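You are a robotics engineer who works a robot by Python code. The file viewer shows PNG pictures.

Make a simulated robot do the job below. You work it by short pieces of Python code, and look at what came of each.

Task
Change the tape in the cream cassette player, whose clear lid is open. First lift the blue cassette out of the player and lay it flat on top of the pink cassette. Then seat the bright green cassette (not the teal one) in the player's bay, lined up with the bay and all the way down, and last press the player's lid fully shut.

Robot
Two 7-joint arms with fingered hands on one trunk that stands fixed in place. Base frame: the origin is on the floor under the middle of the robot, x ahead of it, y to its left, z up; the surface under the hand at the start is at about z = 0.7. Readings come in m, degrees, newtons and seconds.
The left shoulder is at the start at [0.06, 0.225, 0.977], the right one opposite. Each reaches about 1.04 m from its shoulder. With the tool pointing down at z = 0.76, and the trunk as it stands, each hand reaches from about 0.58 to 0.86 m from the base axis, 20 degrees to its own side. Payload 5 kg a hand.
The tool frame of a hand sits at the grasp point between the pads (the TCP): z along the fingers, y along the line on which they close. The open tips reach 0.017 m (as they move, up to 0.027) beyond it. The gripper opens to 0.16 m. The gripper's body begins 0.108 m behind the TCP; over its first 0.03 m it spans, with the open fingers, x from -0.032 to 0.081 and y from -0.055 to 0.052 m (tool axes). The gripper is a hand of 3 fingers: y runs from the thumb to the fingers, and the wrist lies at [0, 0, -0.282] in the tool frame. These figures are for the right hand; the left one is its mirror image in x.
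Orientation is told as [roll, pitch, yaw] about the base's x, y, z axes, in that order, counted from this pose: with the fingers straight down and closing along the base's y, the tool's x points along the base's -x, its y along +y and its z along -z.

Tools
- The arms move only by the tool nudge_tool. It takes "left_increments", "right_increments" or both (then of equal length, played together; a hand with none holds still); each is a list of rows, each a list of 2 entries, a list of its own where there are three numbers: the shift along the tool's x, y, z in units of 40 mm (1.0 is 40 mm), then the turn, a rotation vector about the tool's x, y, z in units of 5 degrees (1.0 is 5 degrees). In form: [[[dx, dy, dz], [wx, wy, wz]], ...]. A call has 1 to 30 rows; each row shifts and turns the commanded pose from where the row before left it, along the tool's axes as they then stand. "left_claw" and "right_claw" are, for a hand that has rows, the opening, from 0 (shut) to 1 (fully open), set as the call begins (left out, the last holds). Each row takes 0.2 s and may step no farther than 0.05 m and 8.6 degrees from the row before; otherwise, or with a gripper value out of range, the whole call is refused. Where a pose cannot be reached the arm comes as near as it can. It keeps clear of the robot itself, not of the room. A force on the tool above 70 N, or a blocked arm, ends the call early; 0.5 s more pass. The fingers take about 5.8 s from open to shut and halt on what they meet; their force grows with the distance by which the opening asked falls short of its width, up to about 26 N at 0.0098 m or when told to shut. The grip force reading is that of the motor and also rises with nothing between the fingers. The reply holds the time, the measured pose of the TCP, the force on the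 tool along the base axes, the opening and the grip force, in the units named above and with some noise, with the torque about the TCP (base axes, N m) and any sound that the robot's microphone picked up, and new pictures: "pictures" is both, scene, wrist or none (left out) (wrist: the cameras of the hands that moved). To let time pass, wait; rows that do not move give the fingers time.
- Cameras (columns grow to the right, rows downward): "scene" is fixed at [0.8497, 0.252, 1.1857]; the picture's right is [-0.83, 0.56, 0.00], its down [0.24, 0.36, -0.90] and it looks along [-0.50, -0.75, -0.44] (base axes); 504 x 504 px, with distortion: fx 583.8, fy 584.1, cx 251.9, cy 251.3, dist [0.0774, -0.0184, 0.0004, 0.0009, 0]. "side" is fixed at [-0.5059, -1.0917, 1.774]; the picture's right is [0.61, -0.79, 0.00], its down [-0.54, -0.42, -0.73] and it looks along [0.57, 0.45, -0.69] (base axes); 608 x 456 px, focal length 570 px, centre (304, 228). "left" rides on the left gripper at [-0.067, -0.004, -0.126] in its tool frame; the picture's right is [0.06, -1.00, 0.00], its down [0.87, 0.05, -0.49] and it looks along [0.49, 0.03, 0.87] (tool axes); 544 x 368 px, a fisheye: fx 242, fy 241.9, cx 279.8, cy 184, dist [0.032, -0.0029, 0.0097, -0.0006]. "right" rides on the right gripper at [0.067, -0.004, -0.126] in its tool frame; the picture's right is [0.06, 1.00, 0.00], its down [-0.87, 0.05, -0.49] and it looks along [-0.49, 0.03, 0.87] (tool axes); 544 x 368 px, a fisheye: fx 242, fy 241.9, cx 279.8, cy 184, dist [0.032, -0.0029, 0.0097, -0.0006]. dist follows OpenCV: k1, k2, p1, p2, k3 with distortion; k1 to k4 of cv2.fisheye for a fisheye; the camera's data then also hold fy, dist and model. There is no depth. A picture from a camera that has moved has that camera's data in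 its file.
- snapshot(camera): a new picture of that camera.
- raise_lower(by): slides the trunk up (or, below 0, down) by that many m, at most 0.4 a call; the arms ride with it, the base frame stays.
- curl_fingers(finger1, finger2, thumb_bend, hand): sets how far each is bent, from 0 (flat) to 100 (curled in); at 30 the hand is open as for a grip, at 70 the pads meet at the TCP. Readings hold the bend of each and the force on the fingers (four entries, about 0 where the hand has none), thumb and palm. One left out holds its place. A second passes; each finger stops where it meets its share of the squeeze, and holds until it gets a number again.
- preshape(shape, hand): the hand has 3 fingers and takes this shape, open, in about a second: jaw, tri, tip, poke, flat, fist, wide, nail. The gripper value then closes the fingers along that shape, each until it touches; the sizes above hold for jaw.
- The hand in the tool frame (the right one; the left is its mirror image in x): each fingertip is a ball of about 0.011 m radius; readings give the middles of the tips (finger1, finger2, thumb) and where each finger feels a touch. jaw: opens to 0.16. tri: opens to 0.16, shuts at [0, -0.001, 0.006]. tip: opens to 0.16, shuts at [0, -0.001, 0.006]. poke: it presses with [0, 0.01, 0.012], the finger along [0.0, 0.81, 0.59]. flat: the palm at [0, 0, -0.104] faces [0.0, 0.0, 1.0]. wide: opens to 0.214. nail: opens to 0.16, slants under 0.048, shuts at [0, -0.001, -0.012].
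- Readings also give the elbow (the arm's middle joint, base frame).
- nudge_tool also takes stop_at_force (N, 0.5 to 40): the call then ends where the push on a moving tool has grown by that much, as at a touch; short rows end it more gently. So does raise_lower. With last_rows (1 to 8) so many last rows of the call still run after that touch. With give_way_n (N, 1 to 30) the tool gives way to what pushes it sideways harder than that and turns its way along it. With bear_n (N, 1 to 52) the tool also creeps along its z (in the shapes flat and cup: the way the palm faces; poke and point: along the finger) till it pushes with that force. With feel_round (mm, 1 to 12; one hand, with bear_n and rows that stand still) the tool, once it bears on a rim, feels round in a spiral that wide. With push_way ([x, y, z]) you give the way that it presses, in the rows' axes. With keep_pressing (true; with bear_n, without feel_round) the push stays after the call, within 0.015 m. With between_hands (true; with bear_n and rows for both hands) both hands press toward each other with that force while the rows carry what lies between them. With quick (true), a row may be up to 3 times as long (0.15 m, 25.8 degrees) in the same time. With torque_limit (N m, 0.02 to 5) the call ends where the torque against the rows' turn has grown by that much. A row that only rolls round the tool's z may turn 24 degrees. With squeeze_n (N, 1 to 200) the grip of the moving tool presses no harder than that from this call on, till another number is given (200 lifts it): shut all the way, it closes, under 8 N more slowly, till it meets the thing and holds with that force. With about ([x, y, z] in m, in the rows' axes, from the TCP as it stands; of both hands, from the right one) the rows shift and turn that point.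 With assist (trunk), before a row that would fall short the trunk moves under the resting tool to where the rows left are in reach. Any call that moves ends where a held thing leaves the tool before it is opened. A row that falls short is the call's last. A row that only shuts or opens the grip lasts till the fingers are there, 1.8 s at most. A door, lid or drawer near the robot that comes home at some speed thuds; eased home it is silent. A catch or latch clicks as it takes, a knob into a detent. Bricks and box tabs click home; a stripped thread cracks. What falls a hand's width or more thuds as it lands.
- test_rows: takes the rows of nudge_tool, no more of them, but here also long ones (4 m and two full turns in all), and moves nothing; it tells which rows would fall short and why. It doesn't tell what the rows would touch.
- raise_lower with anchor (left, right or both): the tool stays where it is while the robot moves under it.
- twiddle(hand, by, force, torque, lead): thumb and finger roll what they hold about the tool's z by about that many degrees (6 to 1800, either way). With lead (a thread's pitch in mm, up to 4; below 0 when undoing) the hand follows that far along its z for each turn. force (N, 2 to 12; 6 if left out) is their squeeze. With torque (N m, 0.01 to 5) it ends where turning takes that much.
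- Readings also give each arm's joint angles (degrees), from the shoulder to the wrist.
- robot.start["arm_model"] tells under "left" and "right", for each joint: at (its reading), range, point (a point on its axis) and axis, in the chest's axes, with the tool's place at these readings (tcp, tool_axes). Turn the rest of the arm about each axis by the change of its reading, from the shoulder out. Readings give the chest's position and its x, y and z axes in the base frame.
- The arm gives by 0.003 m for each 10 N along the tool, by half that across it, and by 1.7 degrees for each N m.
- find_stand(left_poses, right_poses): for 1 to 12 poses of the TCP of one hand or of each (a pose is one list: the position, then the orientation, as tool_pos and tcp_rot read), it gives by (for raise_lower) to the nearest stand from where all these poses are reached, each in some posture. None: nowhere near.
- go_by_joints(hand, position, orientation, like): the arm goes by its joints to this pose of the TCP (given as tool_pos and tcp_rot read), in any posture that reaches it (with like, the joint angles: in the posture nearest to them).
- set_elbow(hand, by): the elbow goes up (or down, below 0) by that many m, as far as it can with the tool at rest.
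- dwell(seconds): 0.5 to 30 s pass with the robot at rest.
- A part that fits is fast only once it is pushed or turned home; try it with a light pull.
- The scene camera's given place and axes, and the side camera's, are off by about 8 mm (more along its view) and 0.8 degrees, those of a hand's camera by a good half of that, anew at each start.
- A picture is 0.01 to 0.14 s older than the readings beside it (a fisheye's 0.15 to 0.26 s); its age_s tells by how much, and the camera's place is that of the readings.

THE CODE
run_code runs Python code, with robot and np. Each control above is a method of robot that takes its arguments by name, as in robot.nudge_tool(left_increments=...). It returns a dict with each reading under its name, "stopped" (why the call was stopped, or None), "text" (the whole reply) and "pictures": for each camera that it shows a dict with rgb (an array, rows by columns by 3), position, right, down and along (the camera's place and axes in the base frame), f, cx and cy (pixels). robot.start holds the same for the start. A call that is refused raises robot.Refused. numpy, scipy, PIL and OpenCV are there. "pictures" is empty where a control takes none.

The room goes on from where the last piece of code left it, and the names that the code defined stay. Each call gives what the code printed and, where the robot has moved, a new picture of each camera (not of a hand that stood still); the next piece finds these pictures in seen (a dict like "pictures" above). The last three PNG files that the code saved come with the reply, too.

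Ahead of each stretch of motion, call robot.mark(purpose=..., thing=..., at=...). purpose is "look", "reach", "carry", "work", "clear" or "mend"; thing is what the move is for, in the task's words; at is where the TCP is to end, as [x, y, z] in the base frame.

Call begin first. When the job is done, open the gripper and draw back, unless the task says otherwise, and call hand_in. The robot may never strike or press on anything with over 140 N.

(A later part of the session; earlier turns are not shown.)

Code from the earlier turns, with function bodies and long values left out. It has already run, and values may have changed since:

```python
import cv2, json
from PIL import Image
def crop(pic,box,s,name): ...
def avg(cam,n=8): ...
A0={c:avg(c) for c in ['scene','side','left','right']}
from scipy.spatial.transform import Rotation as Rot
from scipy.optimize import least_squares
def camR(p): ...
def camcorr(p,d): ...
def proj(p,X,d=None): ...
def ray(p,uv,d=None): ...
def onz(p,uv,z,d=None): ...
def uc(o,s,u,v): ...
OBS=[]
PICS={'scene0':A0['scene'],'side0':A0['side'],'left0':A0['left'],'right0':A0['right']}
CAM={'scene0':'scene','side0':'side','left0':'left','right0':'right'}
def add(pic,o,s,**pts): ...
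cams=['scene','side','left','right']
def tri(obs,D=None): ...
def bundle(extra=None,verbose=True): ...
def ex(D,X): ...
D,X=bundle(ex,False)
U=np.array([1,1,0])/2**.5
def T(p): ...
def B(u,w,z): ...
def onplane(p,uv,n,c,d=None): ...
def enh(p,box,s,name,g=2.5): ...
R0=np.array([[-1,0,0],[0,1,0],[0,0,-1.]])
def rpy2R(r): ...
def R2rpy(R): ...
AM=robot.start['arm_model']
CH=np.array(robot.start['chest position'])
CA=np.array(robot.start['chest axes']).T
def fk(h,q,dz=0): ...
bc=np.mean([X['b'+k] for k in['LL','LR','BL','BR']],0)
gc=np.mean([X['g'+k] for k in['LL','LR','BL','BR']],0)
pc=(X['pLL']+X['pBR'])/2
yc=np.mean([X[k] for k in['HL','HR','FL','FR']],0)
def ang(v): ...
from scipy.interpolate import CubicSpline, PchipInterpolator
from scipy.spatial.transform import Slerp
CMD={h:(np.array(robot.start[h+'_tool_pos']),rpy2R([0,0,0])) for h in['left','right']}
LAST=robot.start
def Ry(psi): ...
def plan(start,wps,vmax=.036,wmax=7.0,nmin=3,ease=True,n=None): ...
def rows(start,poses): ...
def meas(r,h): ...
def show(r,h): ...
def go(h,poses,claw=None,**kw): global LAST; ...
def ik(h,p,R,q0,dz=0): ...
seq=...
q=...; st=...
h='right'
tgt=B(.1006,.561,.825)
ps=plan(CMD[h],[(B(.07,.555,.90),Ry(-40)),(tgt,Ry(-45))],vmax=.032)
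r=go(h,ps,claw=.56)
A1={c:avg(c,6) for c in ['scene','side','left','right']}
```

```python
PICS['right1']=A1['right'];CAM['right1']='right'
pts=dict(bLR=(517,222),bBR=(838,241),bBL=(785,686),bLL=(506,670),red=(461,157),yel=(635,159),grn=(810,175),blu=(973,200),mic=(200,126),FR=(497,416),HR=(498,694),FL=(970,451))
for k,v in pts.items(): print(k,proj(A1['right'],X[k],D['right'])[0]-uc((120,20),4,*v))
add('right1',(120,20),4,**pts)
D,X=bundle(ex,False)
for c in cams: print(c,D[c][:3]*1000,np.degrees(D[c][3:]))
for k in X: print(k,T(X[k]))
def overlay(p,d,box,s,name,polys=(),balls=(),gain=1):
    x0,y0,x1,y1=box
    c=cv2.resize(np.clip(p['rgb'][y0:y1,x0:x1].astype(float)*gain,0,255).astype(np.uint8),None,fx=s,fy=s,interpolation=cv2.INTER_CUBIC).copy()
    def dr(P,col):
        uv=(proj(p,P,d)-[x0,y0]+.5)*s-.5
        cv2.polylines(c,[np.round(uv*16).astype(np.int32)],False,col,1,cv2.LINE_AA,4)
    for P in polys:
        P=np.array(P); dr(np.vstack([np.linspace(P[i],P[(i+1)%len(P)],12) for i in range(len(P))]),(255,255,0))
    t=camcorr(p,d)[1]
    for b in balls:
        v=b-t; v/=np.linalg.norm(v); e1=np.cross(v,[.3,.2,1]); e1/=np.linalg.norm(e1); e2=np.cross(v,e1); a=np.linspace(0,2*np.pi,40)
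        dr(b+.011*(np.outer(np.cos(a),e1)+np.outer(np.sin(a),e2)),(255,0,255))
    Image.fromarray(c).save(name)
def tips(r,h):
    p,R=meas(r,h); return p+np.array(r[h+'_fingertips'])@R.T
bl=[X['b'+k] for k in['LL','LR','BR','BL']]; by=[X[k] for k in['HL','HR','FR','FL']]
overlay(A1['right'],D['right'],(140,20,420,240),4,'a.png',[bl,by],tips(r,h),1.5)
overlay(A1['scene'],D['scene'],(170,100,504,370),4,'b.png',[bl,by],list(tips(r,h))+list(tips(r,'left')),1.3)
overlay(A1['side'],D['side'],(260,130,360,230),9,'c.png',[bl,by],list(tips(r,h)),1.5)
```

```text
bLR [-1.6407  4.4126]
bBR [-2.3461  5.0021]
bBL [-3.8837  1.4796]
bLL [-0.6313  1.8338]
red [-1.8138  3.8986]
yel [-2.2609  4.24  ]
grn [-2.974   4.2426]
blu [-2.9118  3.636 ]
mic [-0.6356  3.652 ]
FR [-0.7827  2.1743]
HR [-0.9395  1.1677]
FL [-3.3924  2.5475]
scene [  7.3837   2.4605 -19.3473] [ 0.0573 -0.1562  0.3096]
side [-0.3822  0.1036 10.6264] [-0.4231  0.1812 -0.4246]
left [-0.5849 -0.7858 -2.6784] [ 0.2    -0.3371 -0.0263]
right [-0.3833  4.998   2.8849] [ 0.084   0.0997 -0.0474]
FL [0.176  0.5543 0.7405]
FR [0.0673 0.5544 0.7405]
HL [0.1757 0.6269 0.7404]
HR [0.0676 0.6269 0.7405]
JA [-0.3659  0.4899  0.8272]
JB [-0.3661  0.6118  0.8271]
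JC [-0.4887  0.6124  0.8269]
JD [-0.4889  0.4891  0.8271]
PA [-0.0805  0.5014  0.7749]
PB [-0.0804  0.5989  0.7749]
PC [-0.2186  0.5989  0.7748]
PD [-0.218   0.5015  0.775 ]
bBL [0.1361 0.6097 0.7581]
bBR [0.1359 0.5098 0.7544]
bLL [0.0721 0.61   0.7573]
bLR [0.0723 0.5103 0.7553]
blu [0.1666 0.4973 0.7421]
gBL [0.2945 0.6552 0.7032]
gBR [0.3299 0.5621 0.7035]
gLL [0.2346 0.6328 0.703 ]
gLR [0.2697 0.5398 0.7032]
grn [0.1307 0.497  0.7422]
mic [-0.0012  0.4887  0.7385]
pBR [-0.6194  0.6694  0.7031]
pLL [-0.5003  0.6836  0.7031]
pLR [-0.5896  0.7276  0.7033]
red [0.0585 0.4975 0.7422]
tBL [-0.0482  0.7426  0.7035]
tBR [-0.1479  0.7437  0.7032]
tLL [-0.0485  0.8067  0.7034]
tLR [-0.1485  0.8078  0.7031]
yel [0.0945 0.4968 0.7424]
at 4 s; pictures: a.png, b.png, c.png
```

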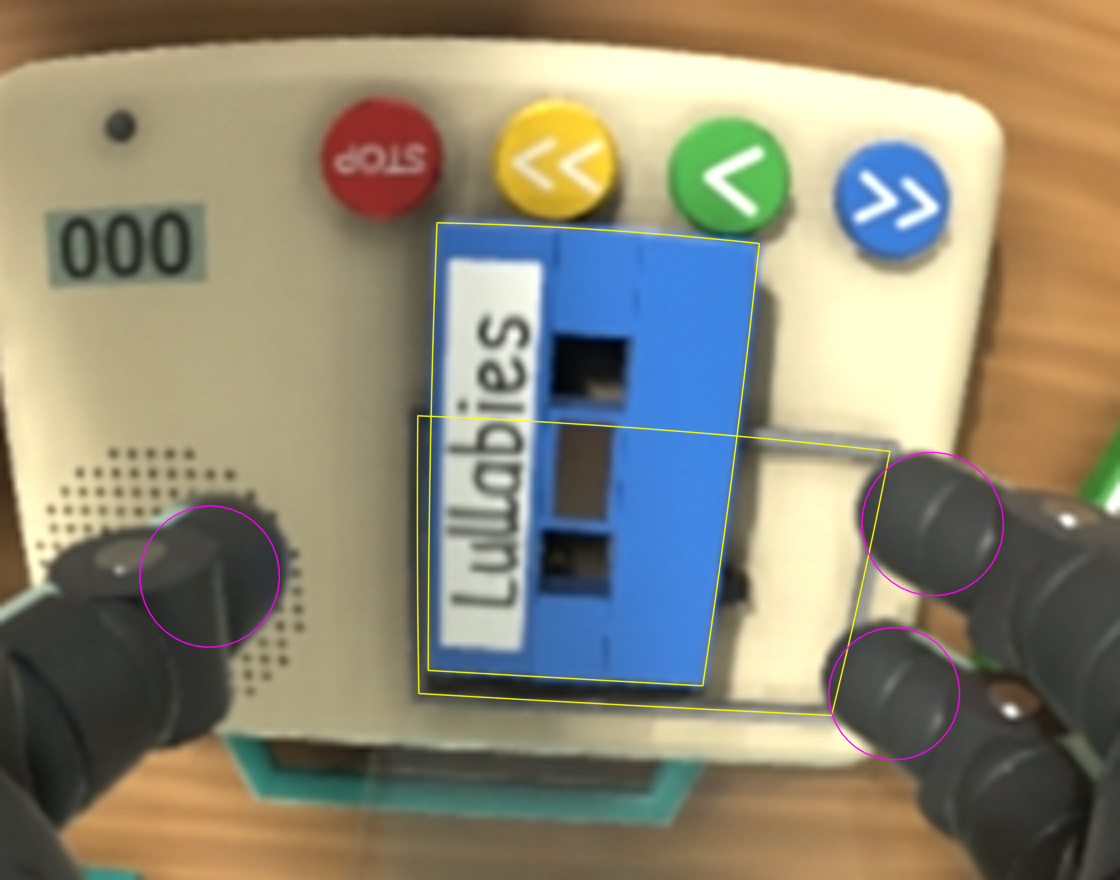

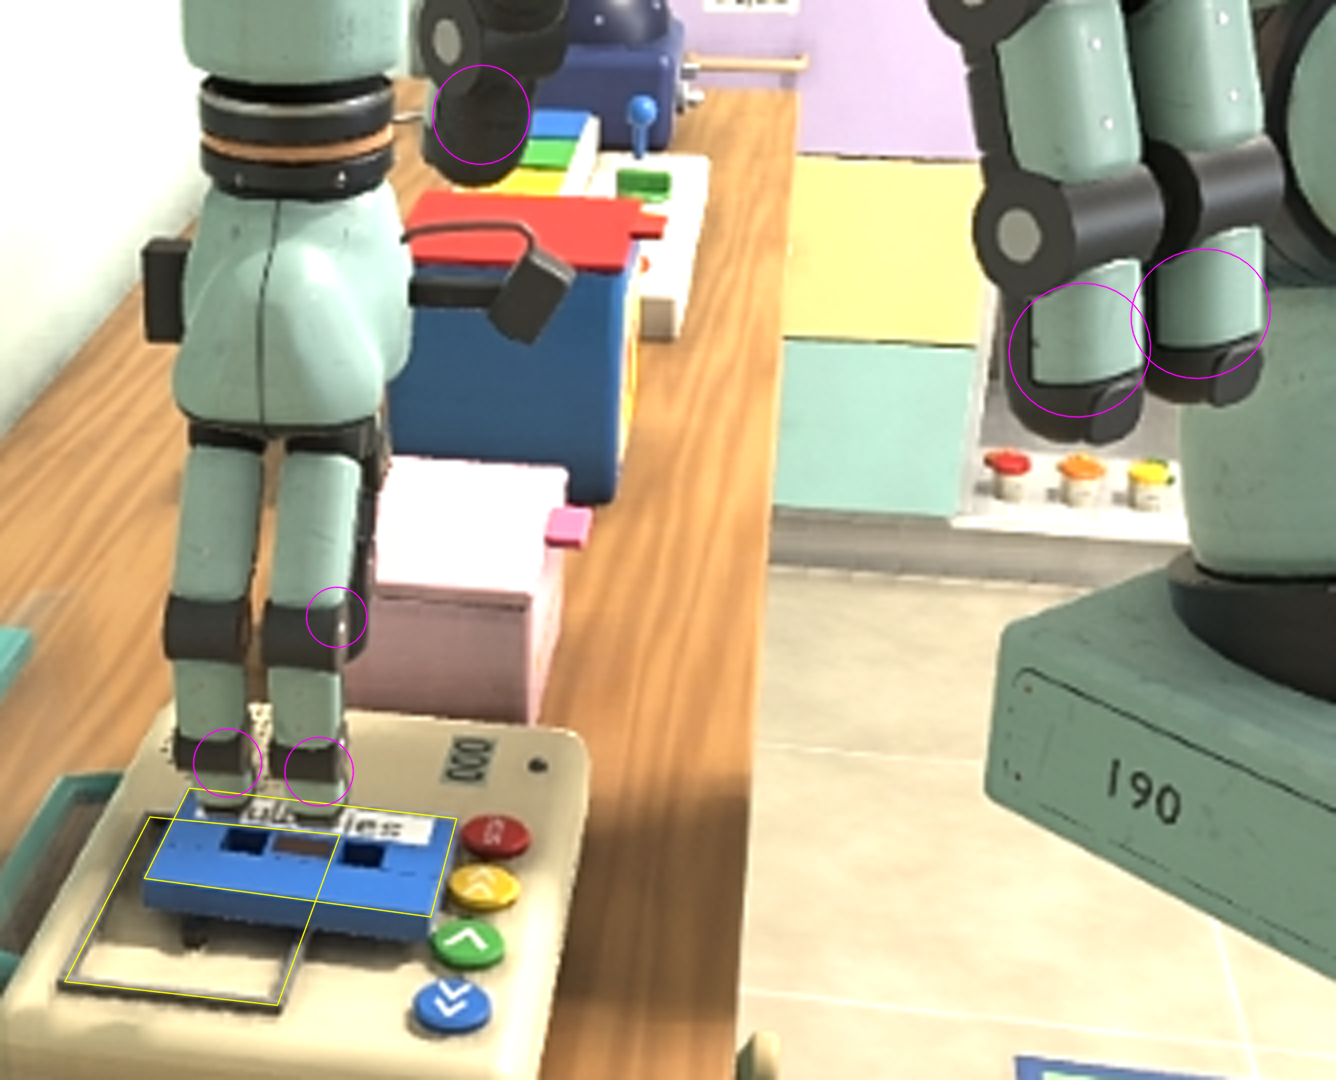

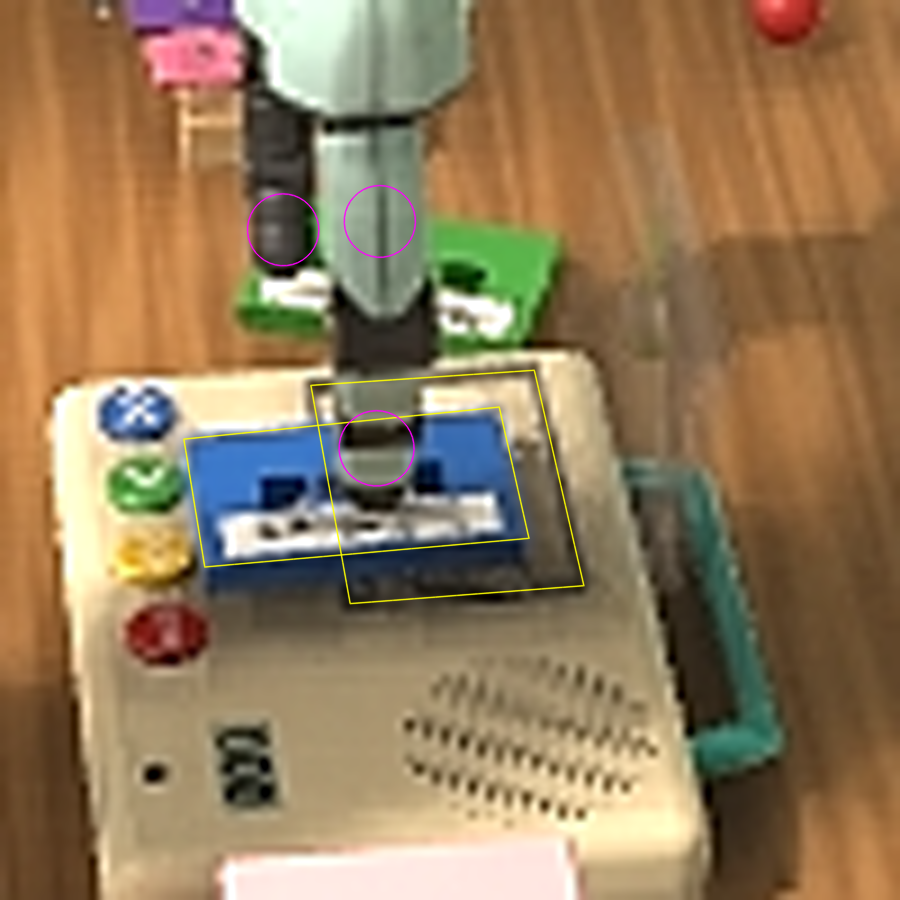

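```python
KN=[]
def tool_from_cam(p,h='right'):
    # nominal camera mounting taken from the start data
    Rc=camR(p); R=Rc@MOUNT[h][0].T; return np.array(p['position'])-R@MOUNT[h][1],R
MOUNT={}
for hh in['left','right']:
    p_,R_=meas(robot.start,hh); c_=robot.start['pictures'][hh]
    MOUNT[hh]=(R_.T@camR(c_),R_.T@(np.array(c_['position'])-p_)); print(MOUNT[hh])
pr,Rr=tool_from_cam(A1['right']); pl,Rl=tool_from_cam(A1['left'],'left'); pr0,Rr0=tool_from_cam(A0['right'])
print(T(pr),R2rpy(Rr),pl,R2rpy(Rl),pr0,R2rpy(Rr0))
def tipsw(w): return np.array([[.015,w/2+.011,.006],[-.015,w/2+.011,.006],[0,-w/2-.012,.005]])
tr=pr+tipsw(.089)@Rr.T; tl=pl+tipsw(.16)@Rl.T; tr0=pr0+tipsw(.16)@Rr0.T
print(proj(A1['scene'],tl,D['scene']))
def kn(p,c,Xw,o,s,uv,sig=.7): KN.append((p,c,np.array(Xw),np.array(uc(o,s,*uv)),sig))
kn(A1['scene'],'scene',tl[2],(170,100),4,(474,136))
kn(A1['scene'],'scene',tl[1],(170,100),4,(1075,373),1.2)
kn(A1['scene'],'scene',tl[0],(170,100),4,(1198,338),1.2)
kn(A1['scene'],'scene',tr[1],(170,100),4,(225,777),1)
kn(A1['scene'],'scene',tr[0],(170,100),4,(318,787),1)
kn(A0['scene'],'scene',tr0[2],(240,0),4,(87,268))
kn(A1['side'],'side',tr[2],(260,130),9,(378,465),1)
kn(A1['side'],'side',tr[0],(260,130),9,(281,240))
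kn(A1['right'],'right',tr[0],(140,20),4,(927,520),1)
kn(A1['right'],'right',tr[1],(140,20),4,(888,686),1)
kn(A1['right'],'right',tr[2],(140,20),4,(214,566),1)
def ex2(D,X):
    r=ex(D,X)
    for p,c,Xw,uv,sig in KN: r+=list((proj(p,Xw,D[c])[0]-uv)/sig)
    return r
D,X=bundle(ex2,False)
for c in cams: print(c,D[c][:3]*1000,np.degrees(D[c][3:]))
for p,c,Xw,uv,sig in KN: print(c,(proj(p,Xw,D[c])[0]-uv).round(1))
for k in X: print(k,T(X[k]),[ (p,np.round(proj(PICS[p],X[k],D[CAM[p]])[0]-uv,1).tolist()) for p,n,uv in OBS if k==n and np.abs(proj(PICS[p],X[n],D[CAM[p]])[0]-uv).max()>0.7])
```

```text
(array([[ 0.0602,  0.8689,  0.4913],
       [-0.9982,  0.0525,  0.0295],
       [-0.0002, -0.4922,  0.8705]]), array([-0.0657, -0.0052, -0.1271]))
(array([[ 0.0639, -0.8689, -0.4908],
       [ 0.998 ,  0.0565,  0.03  ],
       [ 0.0016, -0.4917,  0.8708]]), array([ 0.068 , -0.0039, -0.1257]))
[0.0996 0.5587 0.8249] [  0.0278   0.1621 -45.0556] [ 0.5298 -0.0584  1.0658] [-0.0449  0.1741  0.0012] [ 0.2907 -0.4489  1.06  ] [ 0.1  0.1 -0.1]
[[469.3961 178.5864]
 [439.5172 187.2756]
 [290.2227 127.8213]]
scene [  8.9969  -1.3975 -18.1485] [ 0.1418 -0.1948  0.3305]
side [ 0.0386 -0.8256 10.1609] [-0.334   0.1448 -0.4736]
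left [-0.0773  1.8349 -5.4801] [ 0.0975 -0.2775  0.0004]
right [-2.1704  6.9267 -1.8464] [ 0.1443  0.2801 -0.0246]
scene [ 0.8 -0.9]
scene [-0.4  0.9]
scene [-1.1  0.7]
scene [-0.1 -0.3]
scene [-0.6 -0.8]
scene [-0.  -1.7]
side [-0.2 -0.5]
side [ 0.5 -0.1]
right [-0.  -0.4]
right [-0.3 -0.9]
right [-0.2 -0.3]
FL [0.1747 0.5534 0.746 ] []
FR [0.0662 0.5535 0.746 ] []
HL [0.1744 0.6259 0.746 ] []
HR [0.0666 0.6258 0.746 ] []
JA [-0.3668  0.4896  0.8327] []
JB [-0.3667  0.6114  0.8326] [('left0', [-0.4, -0.8])]
JC [-0.4893  0.6118  0.8325] []
JD [-0.4896  0.4889  0.8326] []
PA [-0.0816  0.5009  0.7804] []
PB [-0.0815  0.5982  0.7803] []
PC [-0.2196  0.5983  0.7803] []
PD [-0.219   0.5012  0.7804] []
bBL [0.1349 0.6087 0.7635] []
bBR [0.1347 0.509  0.7598] [('left0', [0.8, 1.9]), ('side0', [-0.8, 0.2])]
bLL [0.071  0.6091 0.7627] []
bLR [0.0711 0.5095 0.7607] [('right0', [0.2, -0.9])]
blu [0.1653 0.4965 0.7476] []
gBL [0.293  0.6539 0.7091] []
gBR [0.3284 0.561  0.7093] []
gLL [0.2331 0.6317 0.7088] []
gLR [0.2683 0.5388 0.709 ] []
grn [0.1294 0.4962 0.7477] []
mic [-0.0023  0.4881  0.7439] []
pBR [-0.6192  0.6688  0.709 ] []
pLL [-0.5003  0.6828  0.709 ] []
pLR [-0.5893  0.7267  0.7092] []
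red [0.0574 0.4968 0.7477] []
tBL [-0.0491  0.7413  0.7093] [('left0', [1.1, -0.2]), ('right0', [0.7, 0.1])]
tBR [-0.1487  0.7425  0.7091] []
tLL [-0.0495  0.8053  0.7092] []
tLR [-0.1493  0.8065  0.7089] [('right0', [-0.8, 0.2])]
yel [0.0933 0.4961 0.7478] []
at 4 s; pictures: none, as the robot has not moved
```

```python
for i in range(3):
    s_=robot.snapshot(camera='right'); print(s_['pictures']['right']['position'],s_['pictures']['right']['along'],list(s_.keys()))
MOUNT['right']=(MOUNT['right'][0],np.array([.067,-.004,-.126])); MOUNT['left']=(MOUNT['left'][0],np.array([-.067,-.004,-.126]))
pr,Rr=tool_from_cam(A1['right']); pr0,Rr0=tool_from_cam(A0['right'])
tr=pr+tipsw(.089)@Rr.T; tr0=pr0+tipsw(.16)@Rr0.T
overlay(A0['right'],D['right'],(100,120,190,210),6,'a1.png',[],tr0,2)
overlay(A0['right'],D['right'],(375,125,465,215),6,'a2.png',[],tr0,2)
overlay(A1['right'],D['right'],(140,120,230,210),6,'a3.png',[],tr,2)
overlay(A1['right'],D['right'],(330,125,420,215),6,'a4.png',[],tr,2)
ims=[np.array(Image.open(f'a{i}.png')) for i in (1,2,3,4)]
import os
for i in (1,2,3,4): os.remove(f'a{i}.png')
Image.fromarray(np.vstack([np.hstack(ims[:2]),np.hstack(ims[2:])])).save('a.png')
overlay(A1['scene'],D['scene'],(175,260,295,360),9,'b.png',[],tr,1.5)
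```

```text
[ 0.4149 -0.2796  0.9508] [ 0.3665 -0.3241 -0.8721] ['stopped', 'text', 'taken', 'pictures']
[ 0.4149 -0.2796  0.9508] [ 0.3665 -0.3241 -0.8721] ['stopped', 'text', 'taken', 'pictures']
[ 0.4149 -0.2796  0.9508] [ 0.3665 -0.3241 -0.8721] ['stopped', 'text', 'taken', 'pictures']
at 4 s; pictures: a.png, b.png
```

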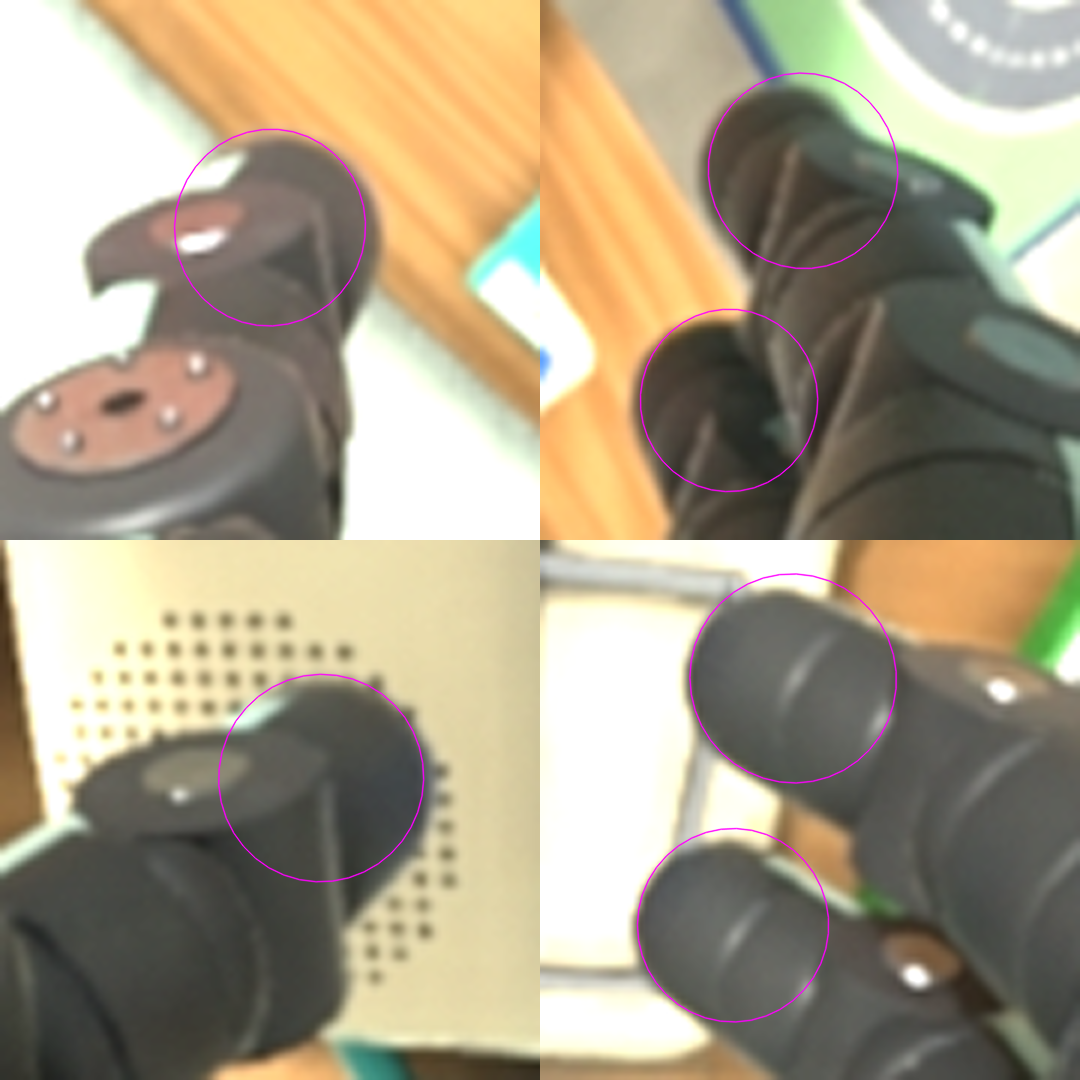

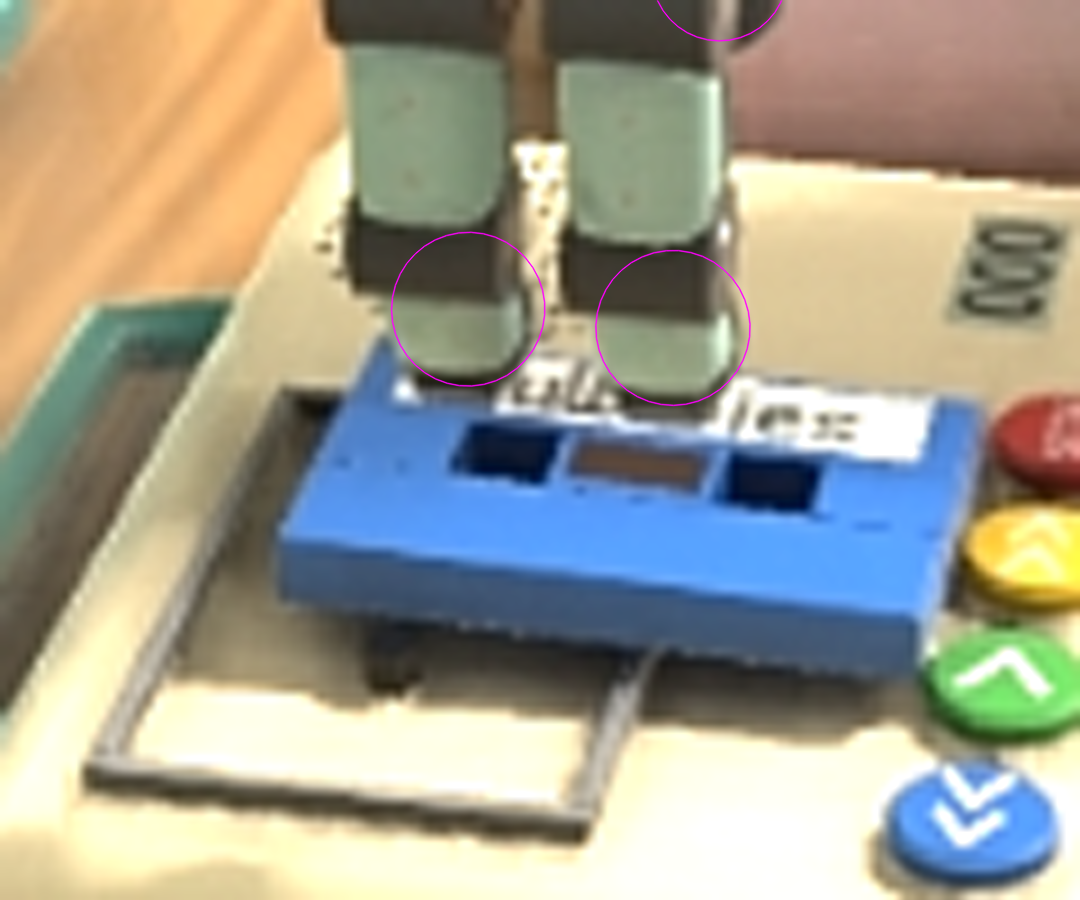

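```python
CMD[h]=(B(.1001,.5598,.8246),CMD[h][1])
ps=plan(CMD[h],[(B(.1032,.5595,.79),Ry(-45)),(B(.1032,.5595,.7665),Ry(-45))],vmax=.008,ease=False)
r=go(h,ps,claw=.49,stop_at_force=3)
A2={c:avg(c,6) for c in ['scene','left','right']}
p2,R2=tool_from_cam(A2['right']); print(T(p2),R2rpy(R2))
bl=[X['b'+k] for k in['LL','LR','BR','BL']]; by=[X[k] for k in['HL','HR','FR','FL']]
overlay(A2['right'],D['right'],(140,30,420,290),4,'a.png',[bl,by],[],1.4)
overlay(A2['scene'],D['scene'],(175,270,305,370),8,'b.png',[],[],1.3)
overlay(A2['left'],D['left'],(360,60,480,180),8,'c.png',[],[],1.3)
```

```text
t 6.4 stopped None
 pos [0.469, -0.3218, 0.7659] T [0.1041 0.5592 0.7659] rot [-0.1, 0.0, -45.1] cmdT [0.1032 0.5595 0.7665] [  0.   0. -45.]
  contact_force [0.2, 0.6, -0.5]
  torque [-0.02, 0.0, 0.01]
  gripper_width 0.0782
  grasp_force 0.0
  finger forces [0.0, 0.1, 0.0, 0.0, 0.0, 0.1]
  fingertips [[0.0156, 0.0503, 0.0067], [-0.0157, 0.0501, 0.0064], [0.0001, -0.0505, 0.0053]]
  joint angles [24.3, 20.4, 19.2, 125.4, -56.1, 48.1, -29.2]
  elbow [0.2232, -0.4073, 1.298]
 chest [0.0067, -0.0096, 0.9796] [0.007, -0.01, 0.9999] {"right joints allow a turn about the tool's z of": [360.0, -150.0]}
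[0.1028 0.5579 0.7656] [ -0.0104   0.1242 -45.1589]
at 6 s; pictures: scene, right, side, a.png, b.png, c.png
```

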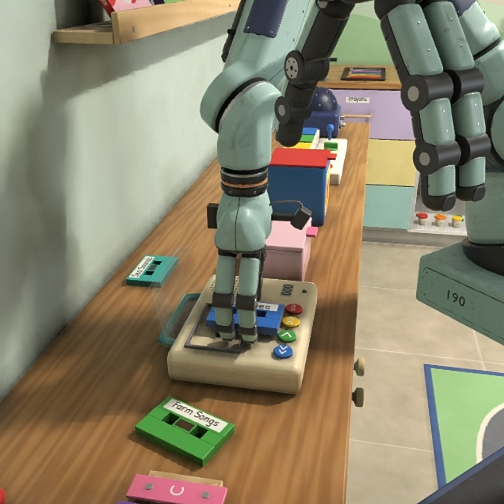

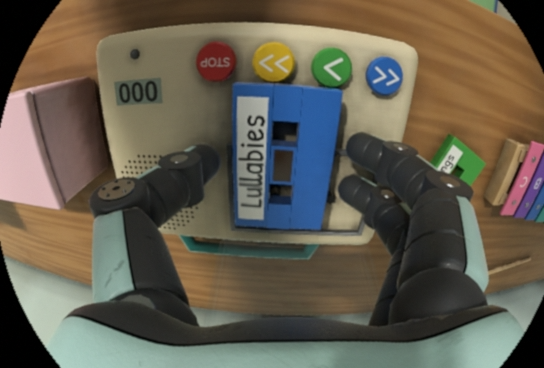

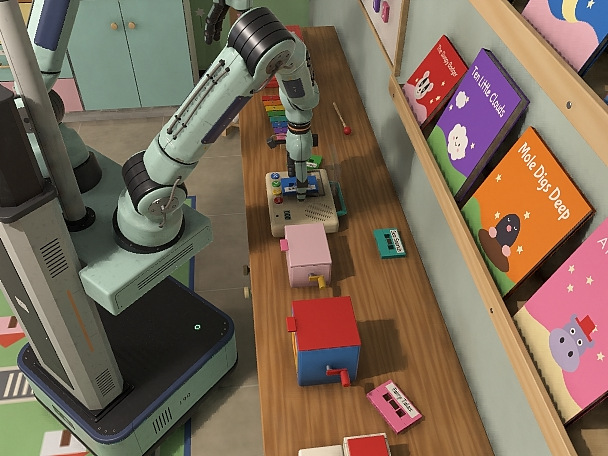

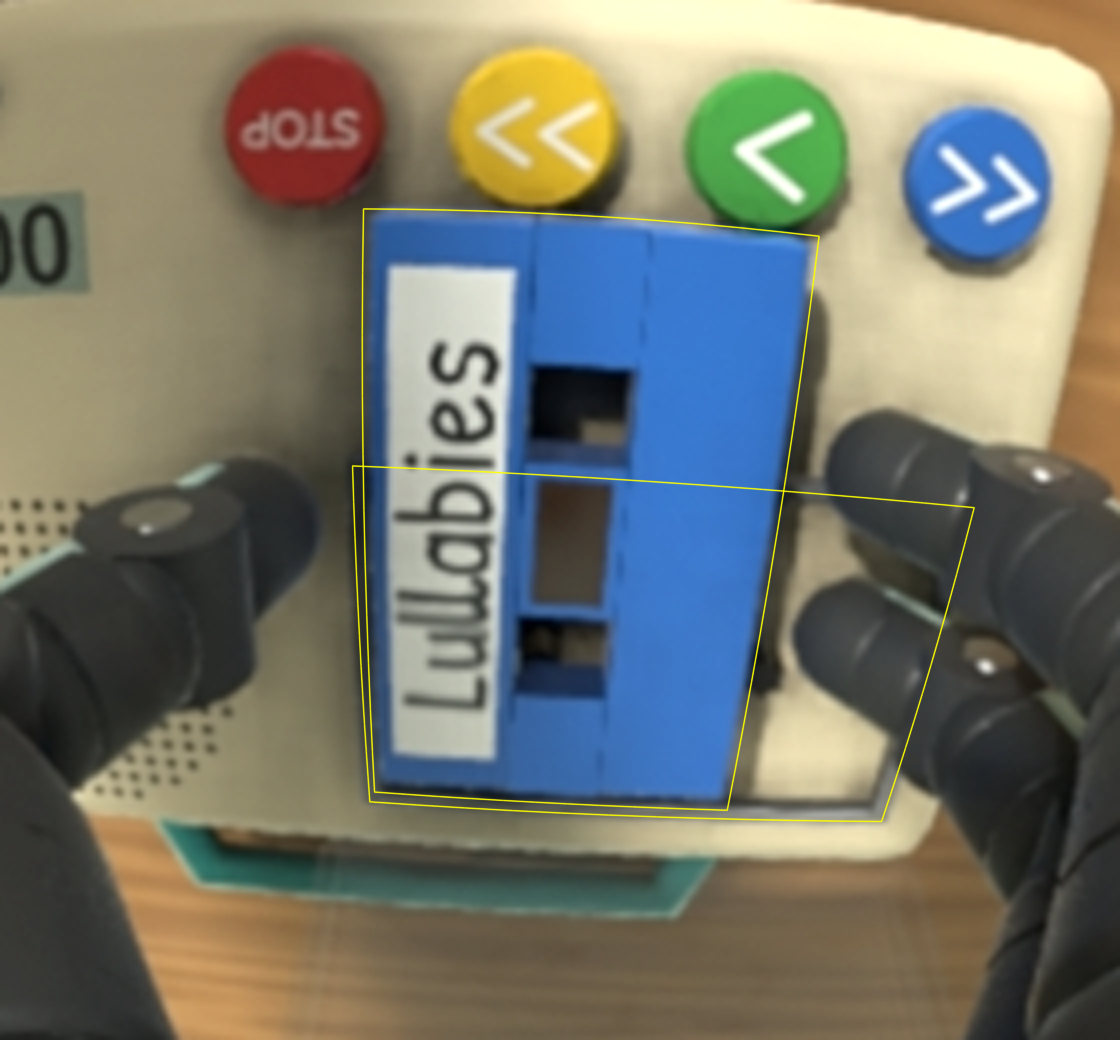

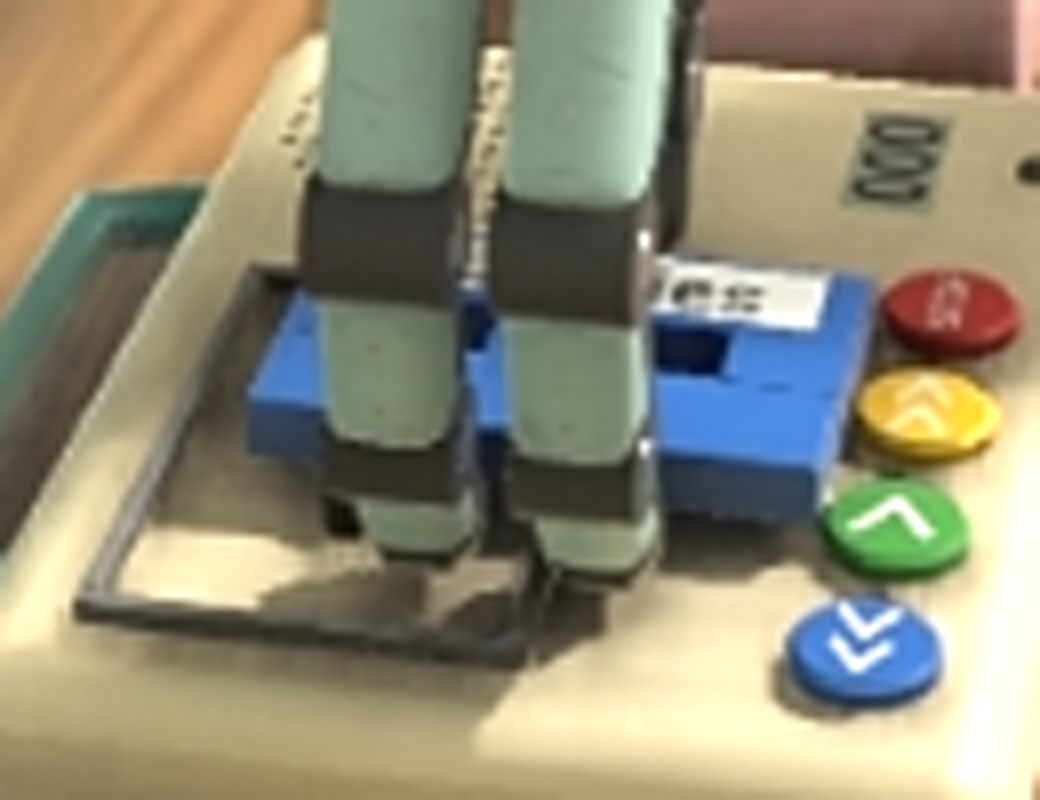

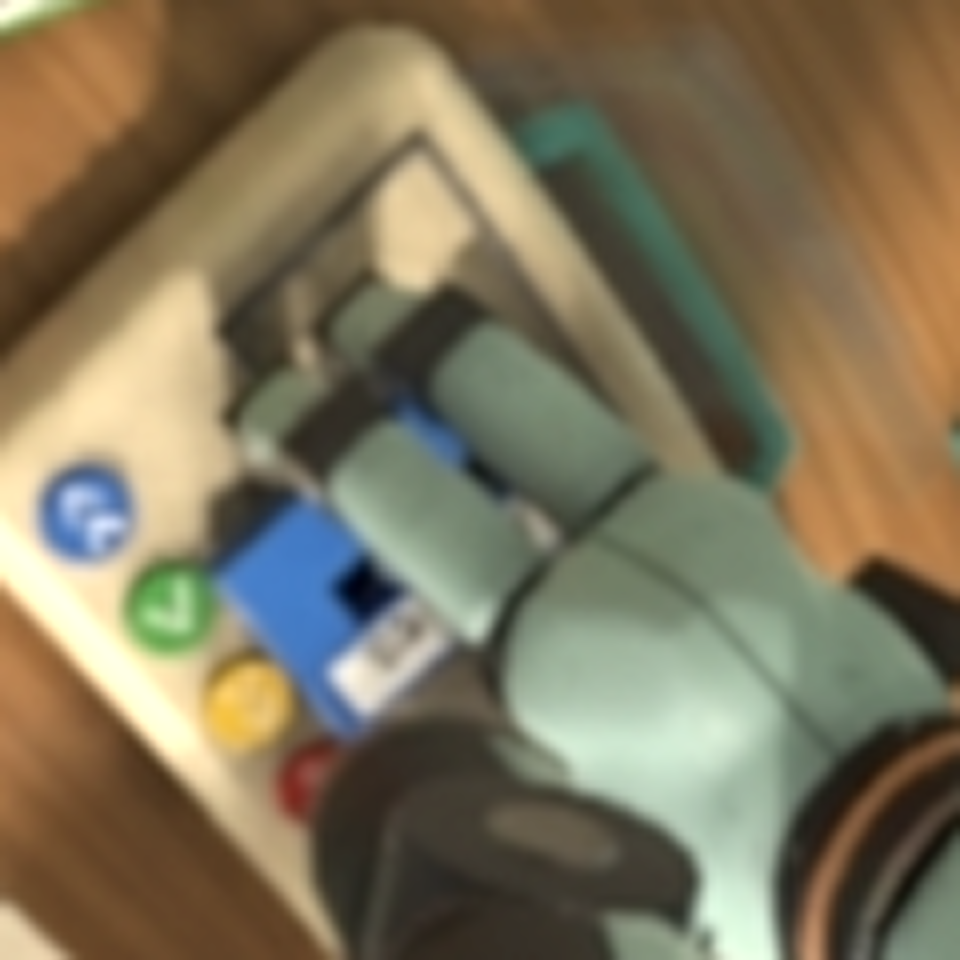

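```python
import time
print(r['text'])
time.sleep(1)
s_=robot.snapshot(camera='right')['pictures']['right']
print(s_['position'],s_['age_s'],A2['right']['position'],A2['right']['age_s'],seen['right']['position'],seen['right']['age_s'])
g=lambda p:cv2.cvtColor(p['rgb'],cv2.COLOR_RGB2GRAY).astype(np.float32)
print(cv2.findTransformECC(g(A2['right'])[30:130,120:410],g(s_)[30:130,120:410],np.eye(2,3,dtype=np.float32),cv2.MOTION_AFFINE))
PICS['right2']=A2['right'];CAM['right2']='right'
pts=dict(bLR=(370,214),bBR=(808,240),bBL=(723,798),bLL=(379,783),red=(304,125),yel=(534,126),grn=(767,148),blu=(979,181),HL=(876,809))
for k,v in pts.items(): print(k,proj(A2['right'],X[k],D['right'])[0]-uc((140,30),4,*v))
add('right2',(140,30),4,**pts)
add('right2',(0,0),1,mic=(134.5,54))
add('right2',(140,30),4,lab1=(388,266),lab2=(517,269),lab3=(495,759),lab4=(393,753))
add('right1',(120,20),4,lab1=(529,259),lab2=(624,263),lab3=(603,652),lab4=(520,647))
D,X=bundle(ex2,False)
for c in cams: print(c,D[c][:3]*1000,np.degrees(D[c][3:]))
for p,c,Xw,uv,sig in KN: print(c,(proj(p,Xw,D[c])[0]-uv).round(1))
def rep():
    for k in X: print(k,T(X[k]),[ (p,np.round(proj(PICS[p],X[k],D[CAM[p]])[0]-uv,1).tolist()) for p,n,uv in OBS if k==n and np.abs(proj(PICS[p],X[n],D[CAM[p]])[0]-uv).max()>0.7])
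rep()
```

```text
time_s: 6.4
left_tool_pos: [0.5301, -0.0585, 1.0657]
left_tcp_rot: [-0.1, 0.2, 0.0]
left_contact_force: [-0.5, 0.9, -0.1]
left_torque: [-0.04, 0.0, 0.0]
left_gripper_width: 0.1599
left_grasp_force: 0.0
left_shape: jaw
left_bend: [30.0, 30.0, 30.0]
left_finger forces: [0.0, 0.0, 0.0, 0.0, 0.0, 0.1]
left_fingertips: [[-0.0153, 0.0911, 0.0057], [0.0155, 0.0907, 0.0057], [0.0002, -0.0928, 0.0057]]
left_joint angles: [-45.8, 32.8, -10.3, 73.5, -42.7, 103.7, 95.9]
left_elbow: [0.2404, 0.1696, 1.3362]
right_tool_pos: [0.469, -0.3218, 0.7659]
right_tcp_rot: [-0.1, 0.0, -45.1]
right_contact_force: [0.2, 0.6, -0.5]
right_torque: [-0.02, 0.0, 0.01]
right_gripper_width: 0.0782
right_grasp_force: 0.0
right_shape: jaw
right_bend: [50.0, 50.0, 50.0]
right_finger forces: [0.0, 0.1, 0.0, 0.0, 0.0, 0.1]
right_fingertips: [[0.0156, 0.0503, 0.0067], [-0.0157, 0.0501, 0.0064], [0.0001, -0.0505, 0.0053]]
right_joint angles: [24.3, 20.4, 19.2, 125.4, -56.1, 48.1, -29.2]
right_elbow: [0.2232, -0.4073, 1.298]
right joints allow a turn about the tool's z of: [360.0, -150.0]
trunk travel left (down, up): [-0.365, 0.225]
chest position: [0.0067, -0.0096, 0.9796]
chest axes: [[1.0, 0.0001, -0.007], [0.0, 0.9999, 0.01], [0.007, -0.01, 0.9999]]
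[ 0.4173 -0.2773  0.8917] 0.24 [ 0.4173 -0.2773  0.8917] 0.24 [ 0.4173 -0.2773  0.8917] 0.24
(0.9999680049645725, array([[ 1.    ,  0.0002, -0.0167],
       [-0.    ,  0.9999,  0.0068]], dtype=float32))
bLR [-1.7502 -1.3885]
bBR [ 2.6586 -1.0565]
bBL [0.9327 2.9428]
bLL [-1.2274  2.1477]
red [-3.0544 -1.8678]
yel [-0.5242 -2.3181]
grn [ 2.0298 -2.0214]
blu [ 3.6024 -0.9179]
HL [1.2591 3.0054]
scene [  7.5296  -0.5326 -21.4359] [ 0.1634 -0.0927  0.3086]
side [0.0917 0.3827 0.6972] [-0.3507  0.1387 -0.3659]
left [-1.3426  1.2234 -6.6331] [ 0.0534 -0.2863  0.0713]
right [-2.1259  7.4421 -4.5886] [0.2638 0.1939 0.0571]
scene [ 1.1 -0.9]
scene [-0.8  0.4]
scene [-1.9  0.3]
scene [ 0.1 -1. ]
scene [-0.5 -1.4]
scene [-0.1 -1.3]
side [-0.2 -0.8]
side [ 0.5 -0.3]
right [-1.4 -0.2]
right [-1.3 -1.4]
right [ 1.5 -0.1]
FL [0.1755 0.5532 0.745 ] []
FR [0.0656 0.5532 0.7449] []
HL [0.1743 0.6259 0.7445] [('right2', [0.1, 1.1])]
HR [0.0658 0.6264 0.7448] []
JA [-0.3697  0.4887  0.8321] []
JB [-0.3702  0.6113  0.8319] [('left0', [-0.3, -0.7])]
JC [-0.4932  0.6115  0.8318] []
JD [-0.4933  0.4878  0.8319] []
PA [-0.0826  0.5003  0.7794] []
PB [-0.0827  0.5982  0.7793] []
PC [-0.2218  0.5982  0.7792] []
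PD [-0.2211  0.5004  0.7794] []
bBL [0.1347 0.6088 0.7619] [('right1', [-1.2, -1.0]), ('right2', [0.1, 0.8])]
bBR [0.1347 0.5089 0.7587] [('left0', [0.8, 1.8]), ('right1', [-0.6, 1.6]), ('right2', [1.1, -0.0])]
bLL [0.0708 0.6092 0.7615] [('right1', [1.0, -0.5])]
bLR [0.071  0.5093 0.7597] [('right0', [0.1, -1.0]), ('right1', [0.5, 1.2])]
blu [0.1654 0.4962 0.7463] [('right1', [-1.3, 0.9]), ('right2', [1.2, -0.2])]
gBL [0.2937 0.6545 0.7076] []
gBR [0.3293 0.5613 0.7079] []
gLL [0.2337 0.6321 0.7074] []
gLR [0.2691 0.539  0.7077] [('left0', [-0.3, -0.7])]
grn [0.1293 0.4962 0.7465] [('right1', [-0.9, 1.6])]
lab1 [0.0731 0.5173 0.7556] [('right1', [0.4, 1.3])]
lab2 [0.0928 0.5146 0.7734] []
lab3 [0.0921 0.6084 0.7527] []
lab4 [0.0723 0.6083 0.7528] []
mic [-0.0027  0.4876  0.7426] [('right1', [1.5, 1.1]), ('right2', [-2.0, -0.8])]
pBR [-0.6242  0.6685  0.7076] []
pLL [-0.5048  0.6828  0.7076] []
pLR [-0.5945  0.7268  0.7079] []
red [0.0575 0.4964 0.7465] [('right1', [1.0, 1.2]), ('right2', [-1.1, -0.5])]
tBL [-0.0508  0.7423  0.7079] [('left0', [1.2, -0.1])]
tBR [-0.1506  0.7433  0.7076] []
tLL [-0.0511  0.8064  0.7078] []
tLR [-0.1511  0.8074  0.7075] []
yel [0.0933 0.4959 0.7467] [('right1', [0.2, 1.6])]
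at 6 s; pictures: none, as the robot has not moved
```

```python
OBS[:]=[o for o in OBS if o[0]!='right2']
D,X=bundle(ex2,False)
r=go(h,[CMD[h]]*3,claw=.3,squeeze_n=12)
A3={c:avg(c,6) for c in ['scene','right']}
print(r['text'][-600:])
overlay(A3['right'],D['right'],(140,30,420,290),4,'a.png',[bl,by],tips(r,h),1.4)
overlay(A3['scene'],D['scene'],(175,270,305,370),8,'b.png',[],tips(r,h),1.3)
```

```text
t 7.8 stopped None
 pos [0.4689, -0.3217, 0.7662] T [0.1041 0.559  0.7662] rot [-0.1, 0.1, -45.0] cmdT [0.1032 0.5595 0.7665] [  0.   0. -45.]
  contact_force [0.4, 0.5, 0.5]
  torque [-0.02, 0.02, 0.0]
  gripper_width 0.0588
  grasp_force 12.0
  finger forces [5.4, 5.4, 0.0, 0.0, 10.8, 0.1]
  fingertips [[0.016, 0.0406, 0.0064], [-0.0152, 0.0407, 0.0058], [0.0, -0.0403, 0.0058]]
  joint angles [24.3, 20.3, 19.2, 125.4, -56.1, 48.1, -29.2]
  elbow [0.2232, -0.4073, 1.298]
 chest [0.0066, -0.0096, 0.9796] [0.0069, -0.01, 0.9999] {'left_mean force': [0.27, -0.12, -0.05], 'right_mean force': [-0.07, 0.04, -0.18], 'right_touch': [[0.0146, 0.0321, 0.0059], [-0.0155, 0.032, 0.0062], [0.0002, -0.0326, 0.0056]], "right joints allow a turn about the tool's z of": [360.0, -150.0]}
 [55.0, 55.0, 55.0]
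right_finger forces: [5.4, 5.4, 0.0, 0.0, 10.8, 0.1]
right_fingertips: [[0.016, 0.0406, 0.0064], [-0.0152, 0.0407, 0.0058], [0.0, -0.0403, 0.0058]]
right_touch: [[0.0146, 0.0321, 0.0059], [-0.0155, 0.032, 0.0062], [0.0002, -0.0326, 0.0056]]
right_joint angles: [24.3, 20.3, 19.2, 125.4, -56.1, 48.1, -29.2]
right_elbow: [0.2232, -0.4073, 1.298]
right joints allow a turn about the tool's z of: [360.0, -150.0]
trunk travel left (down, up): [-0.365, 0.225]
chest position: [0.0066, -0.0096, 0.9796]
chest axes: [[1.0, 0.0001, -0.0069], [0.0, 0.9999, 0.01], [0.0069, -0.01, 0.9999]]
at 8 s; pictures: scene, right, side, a.png, b.png
```

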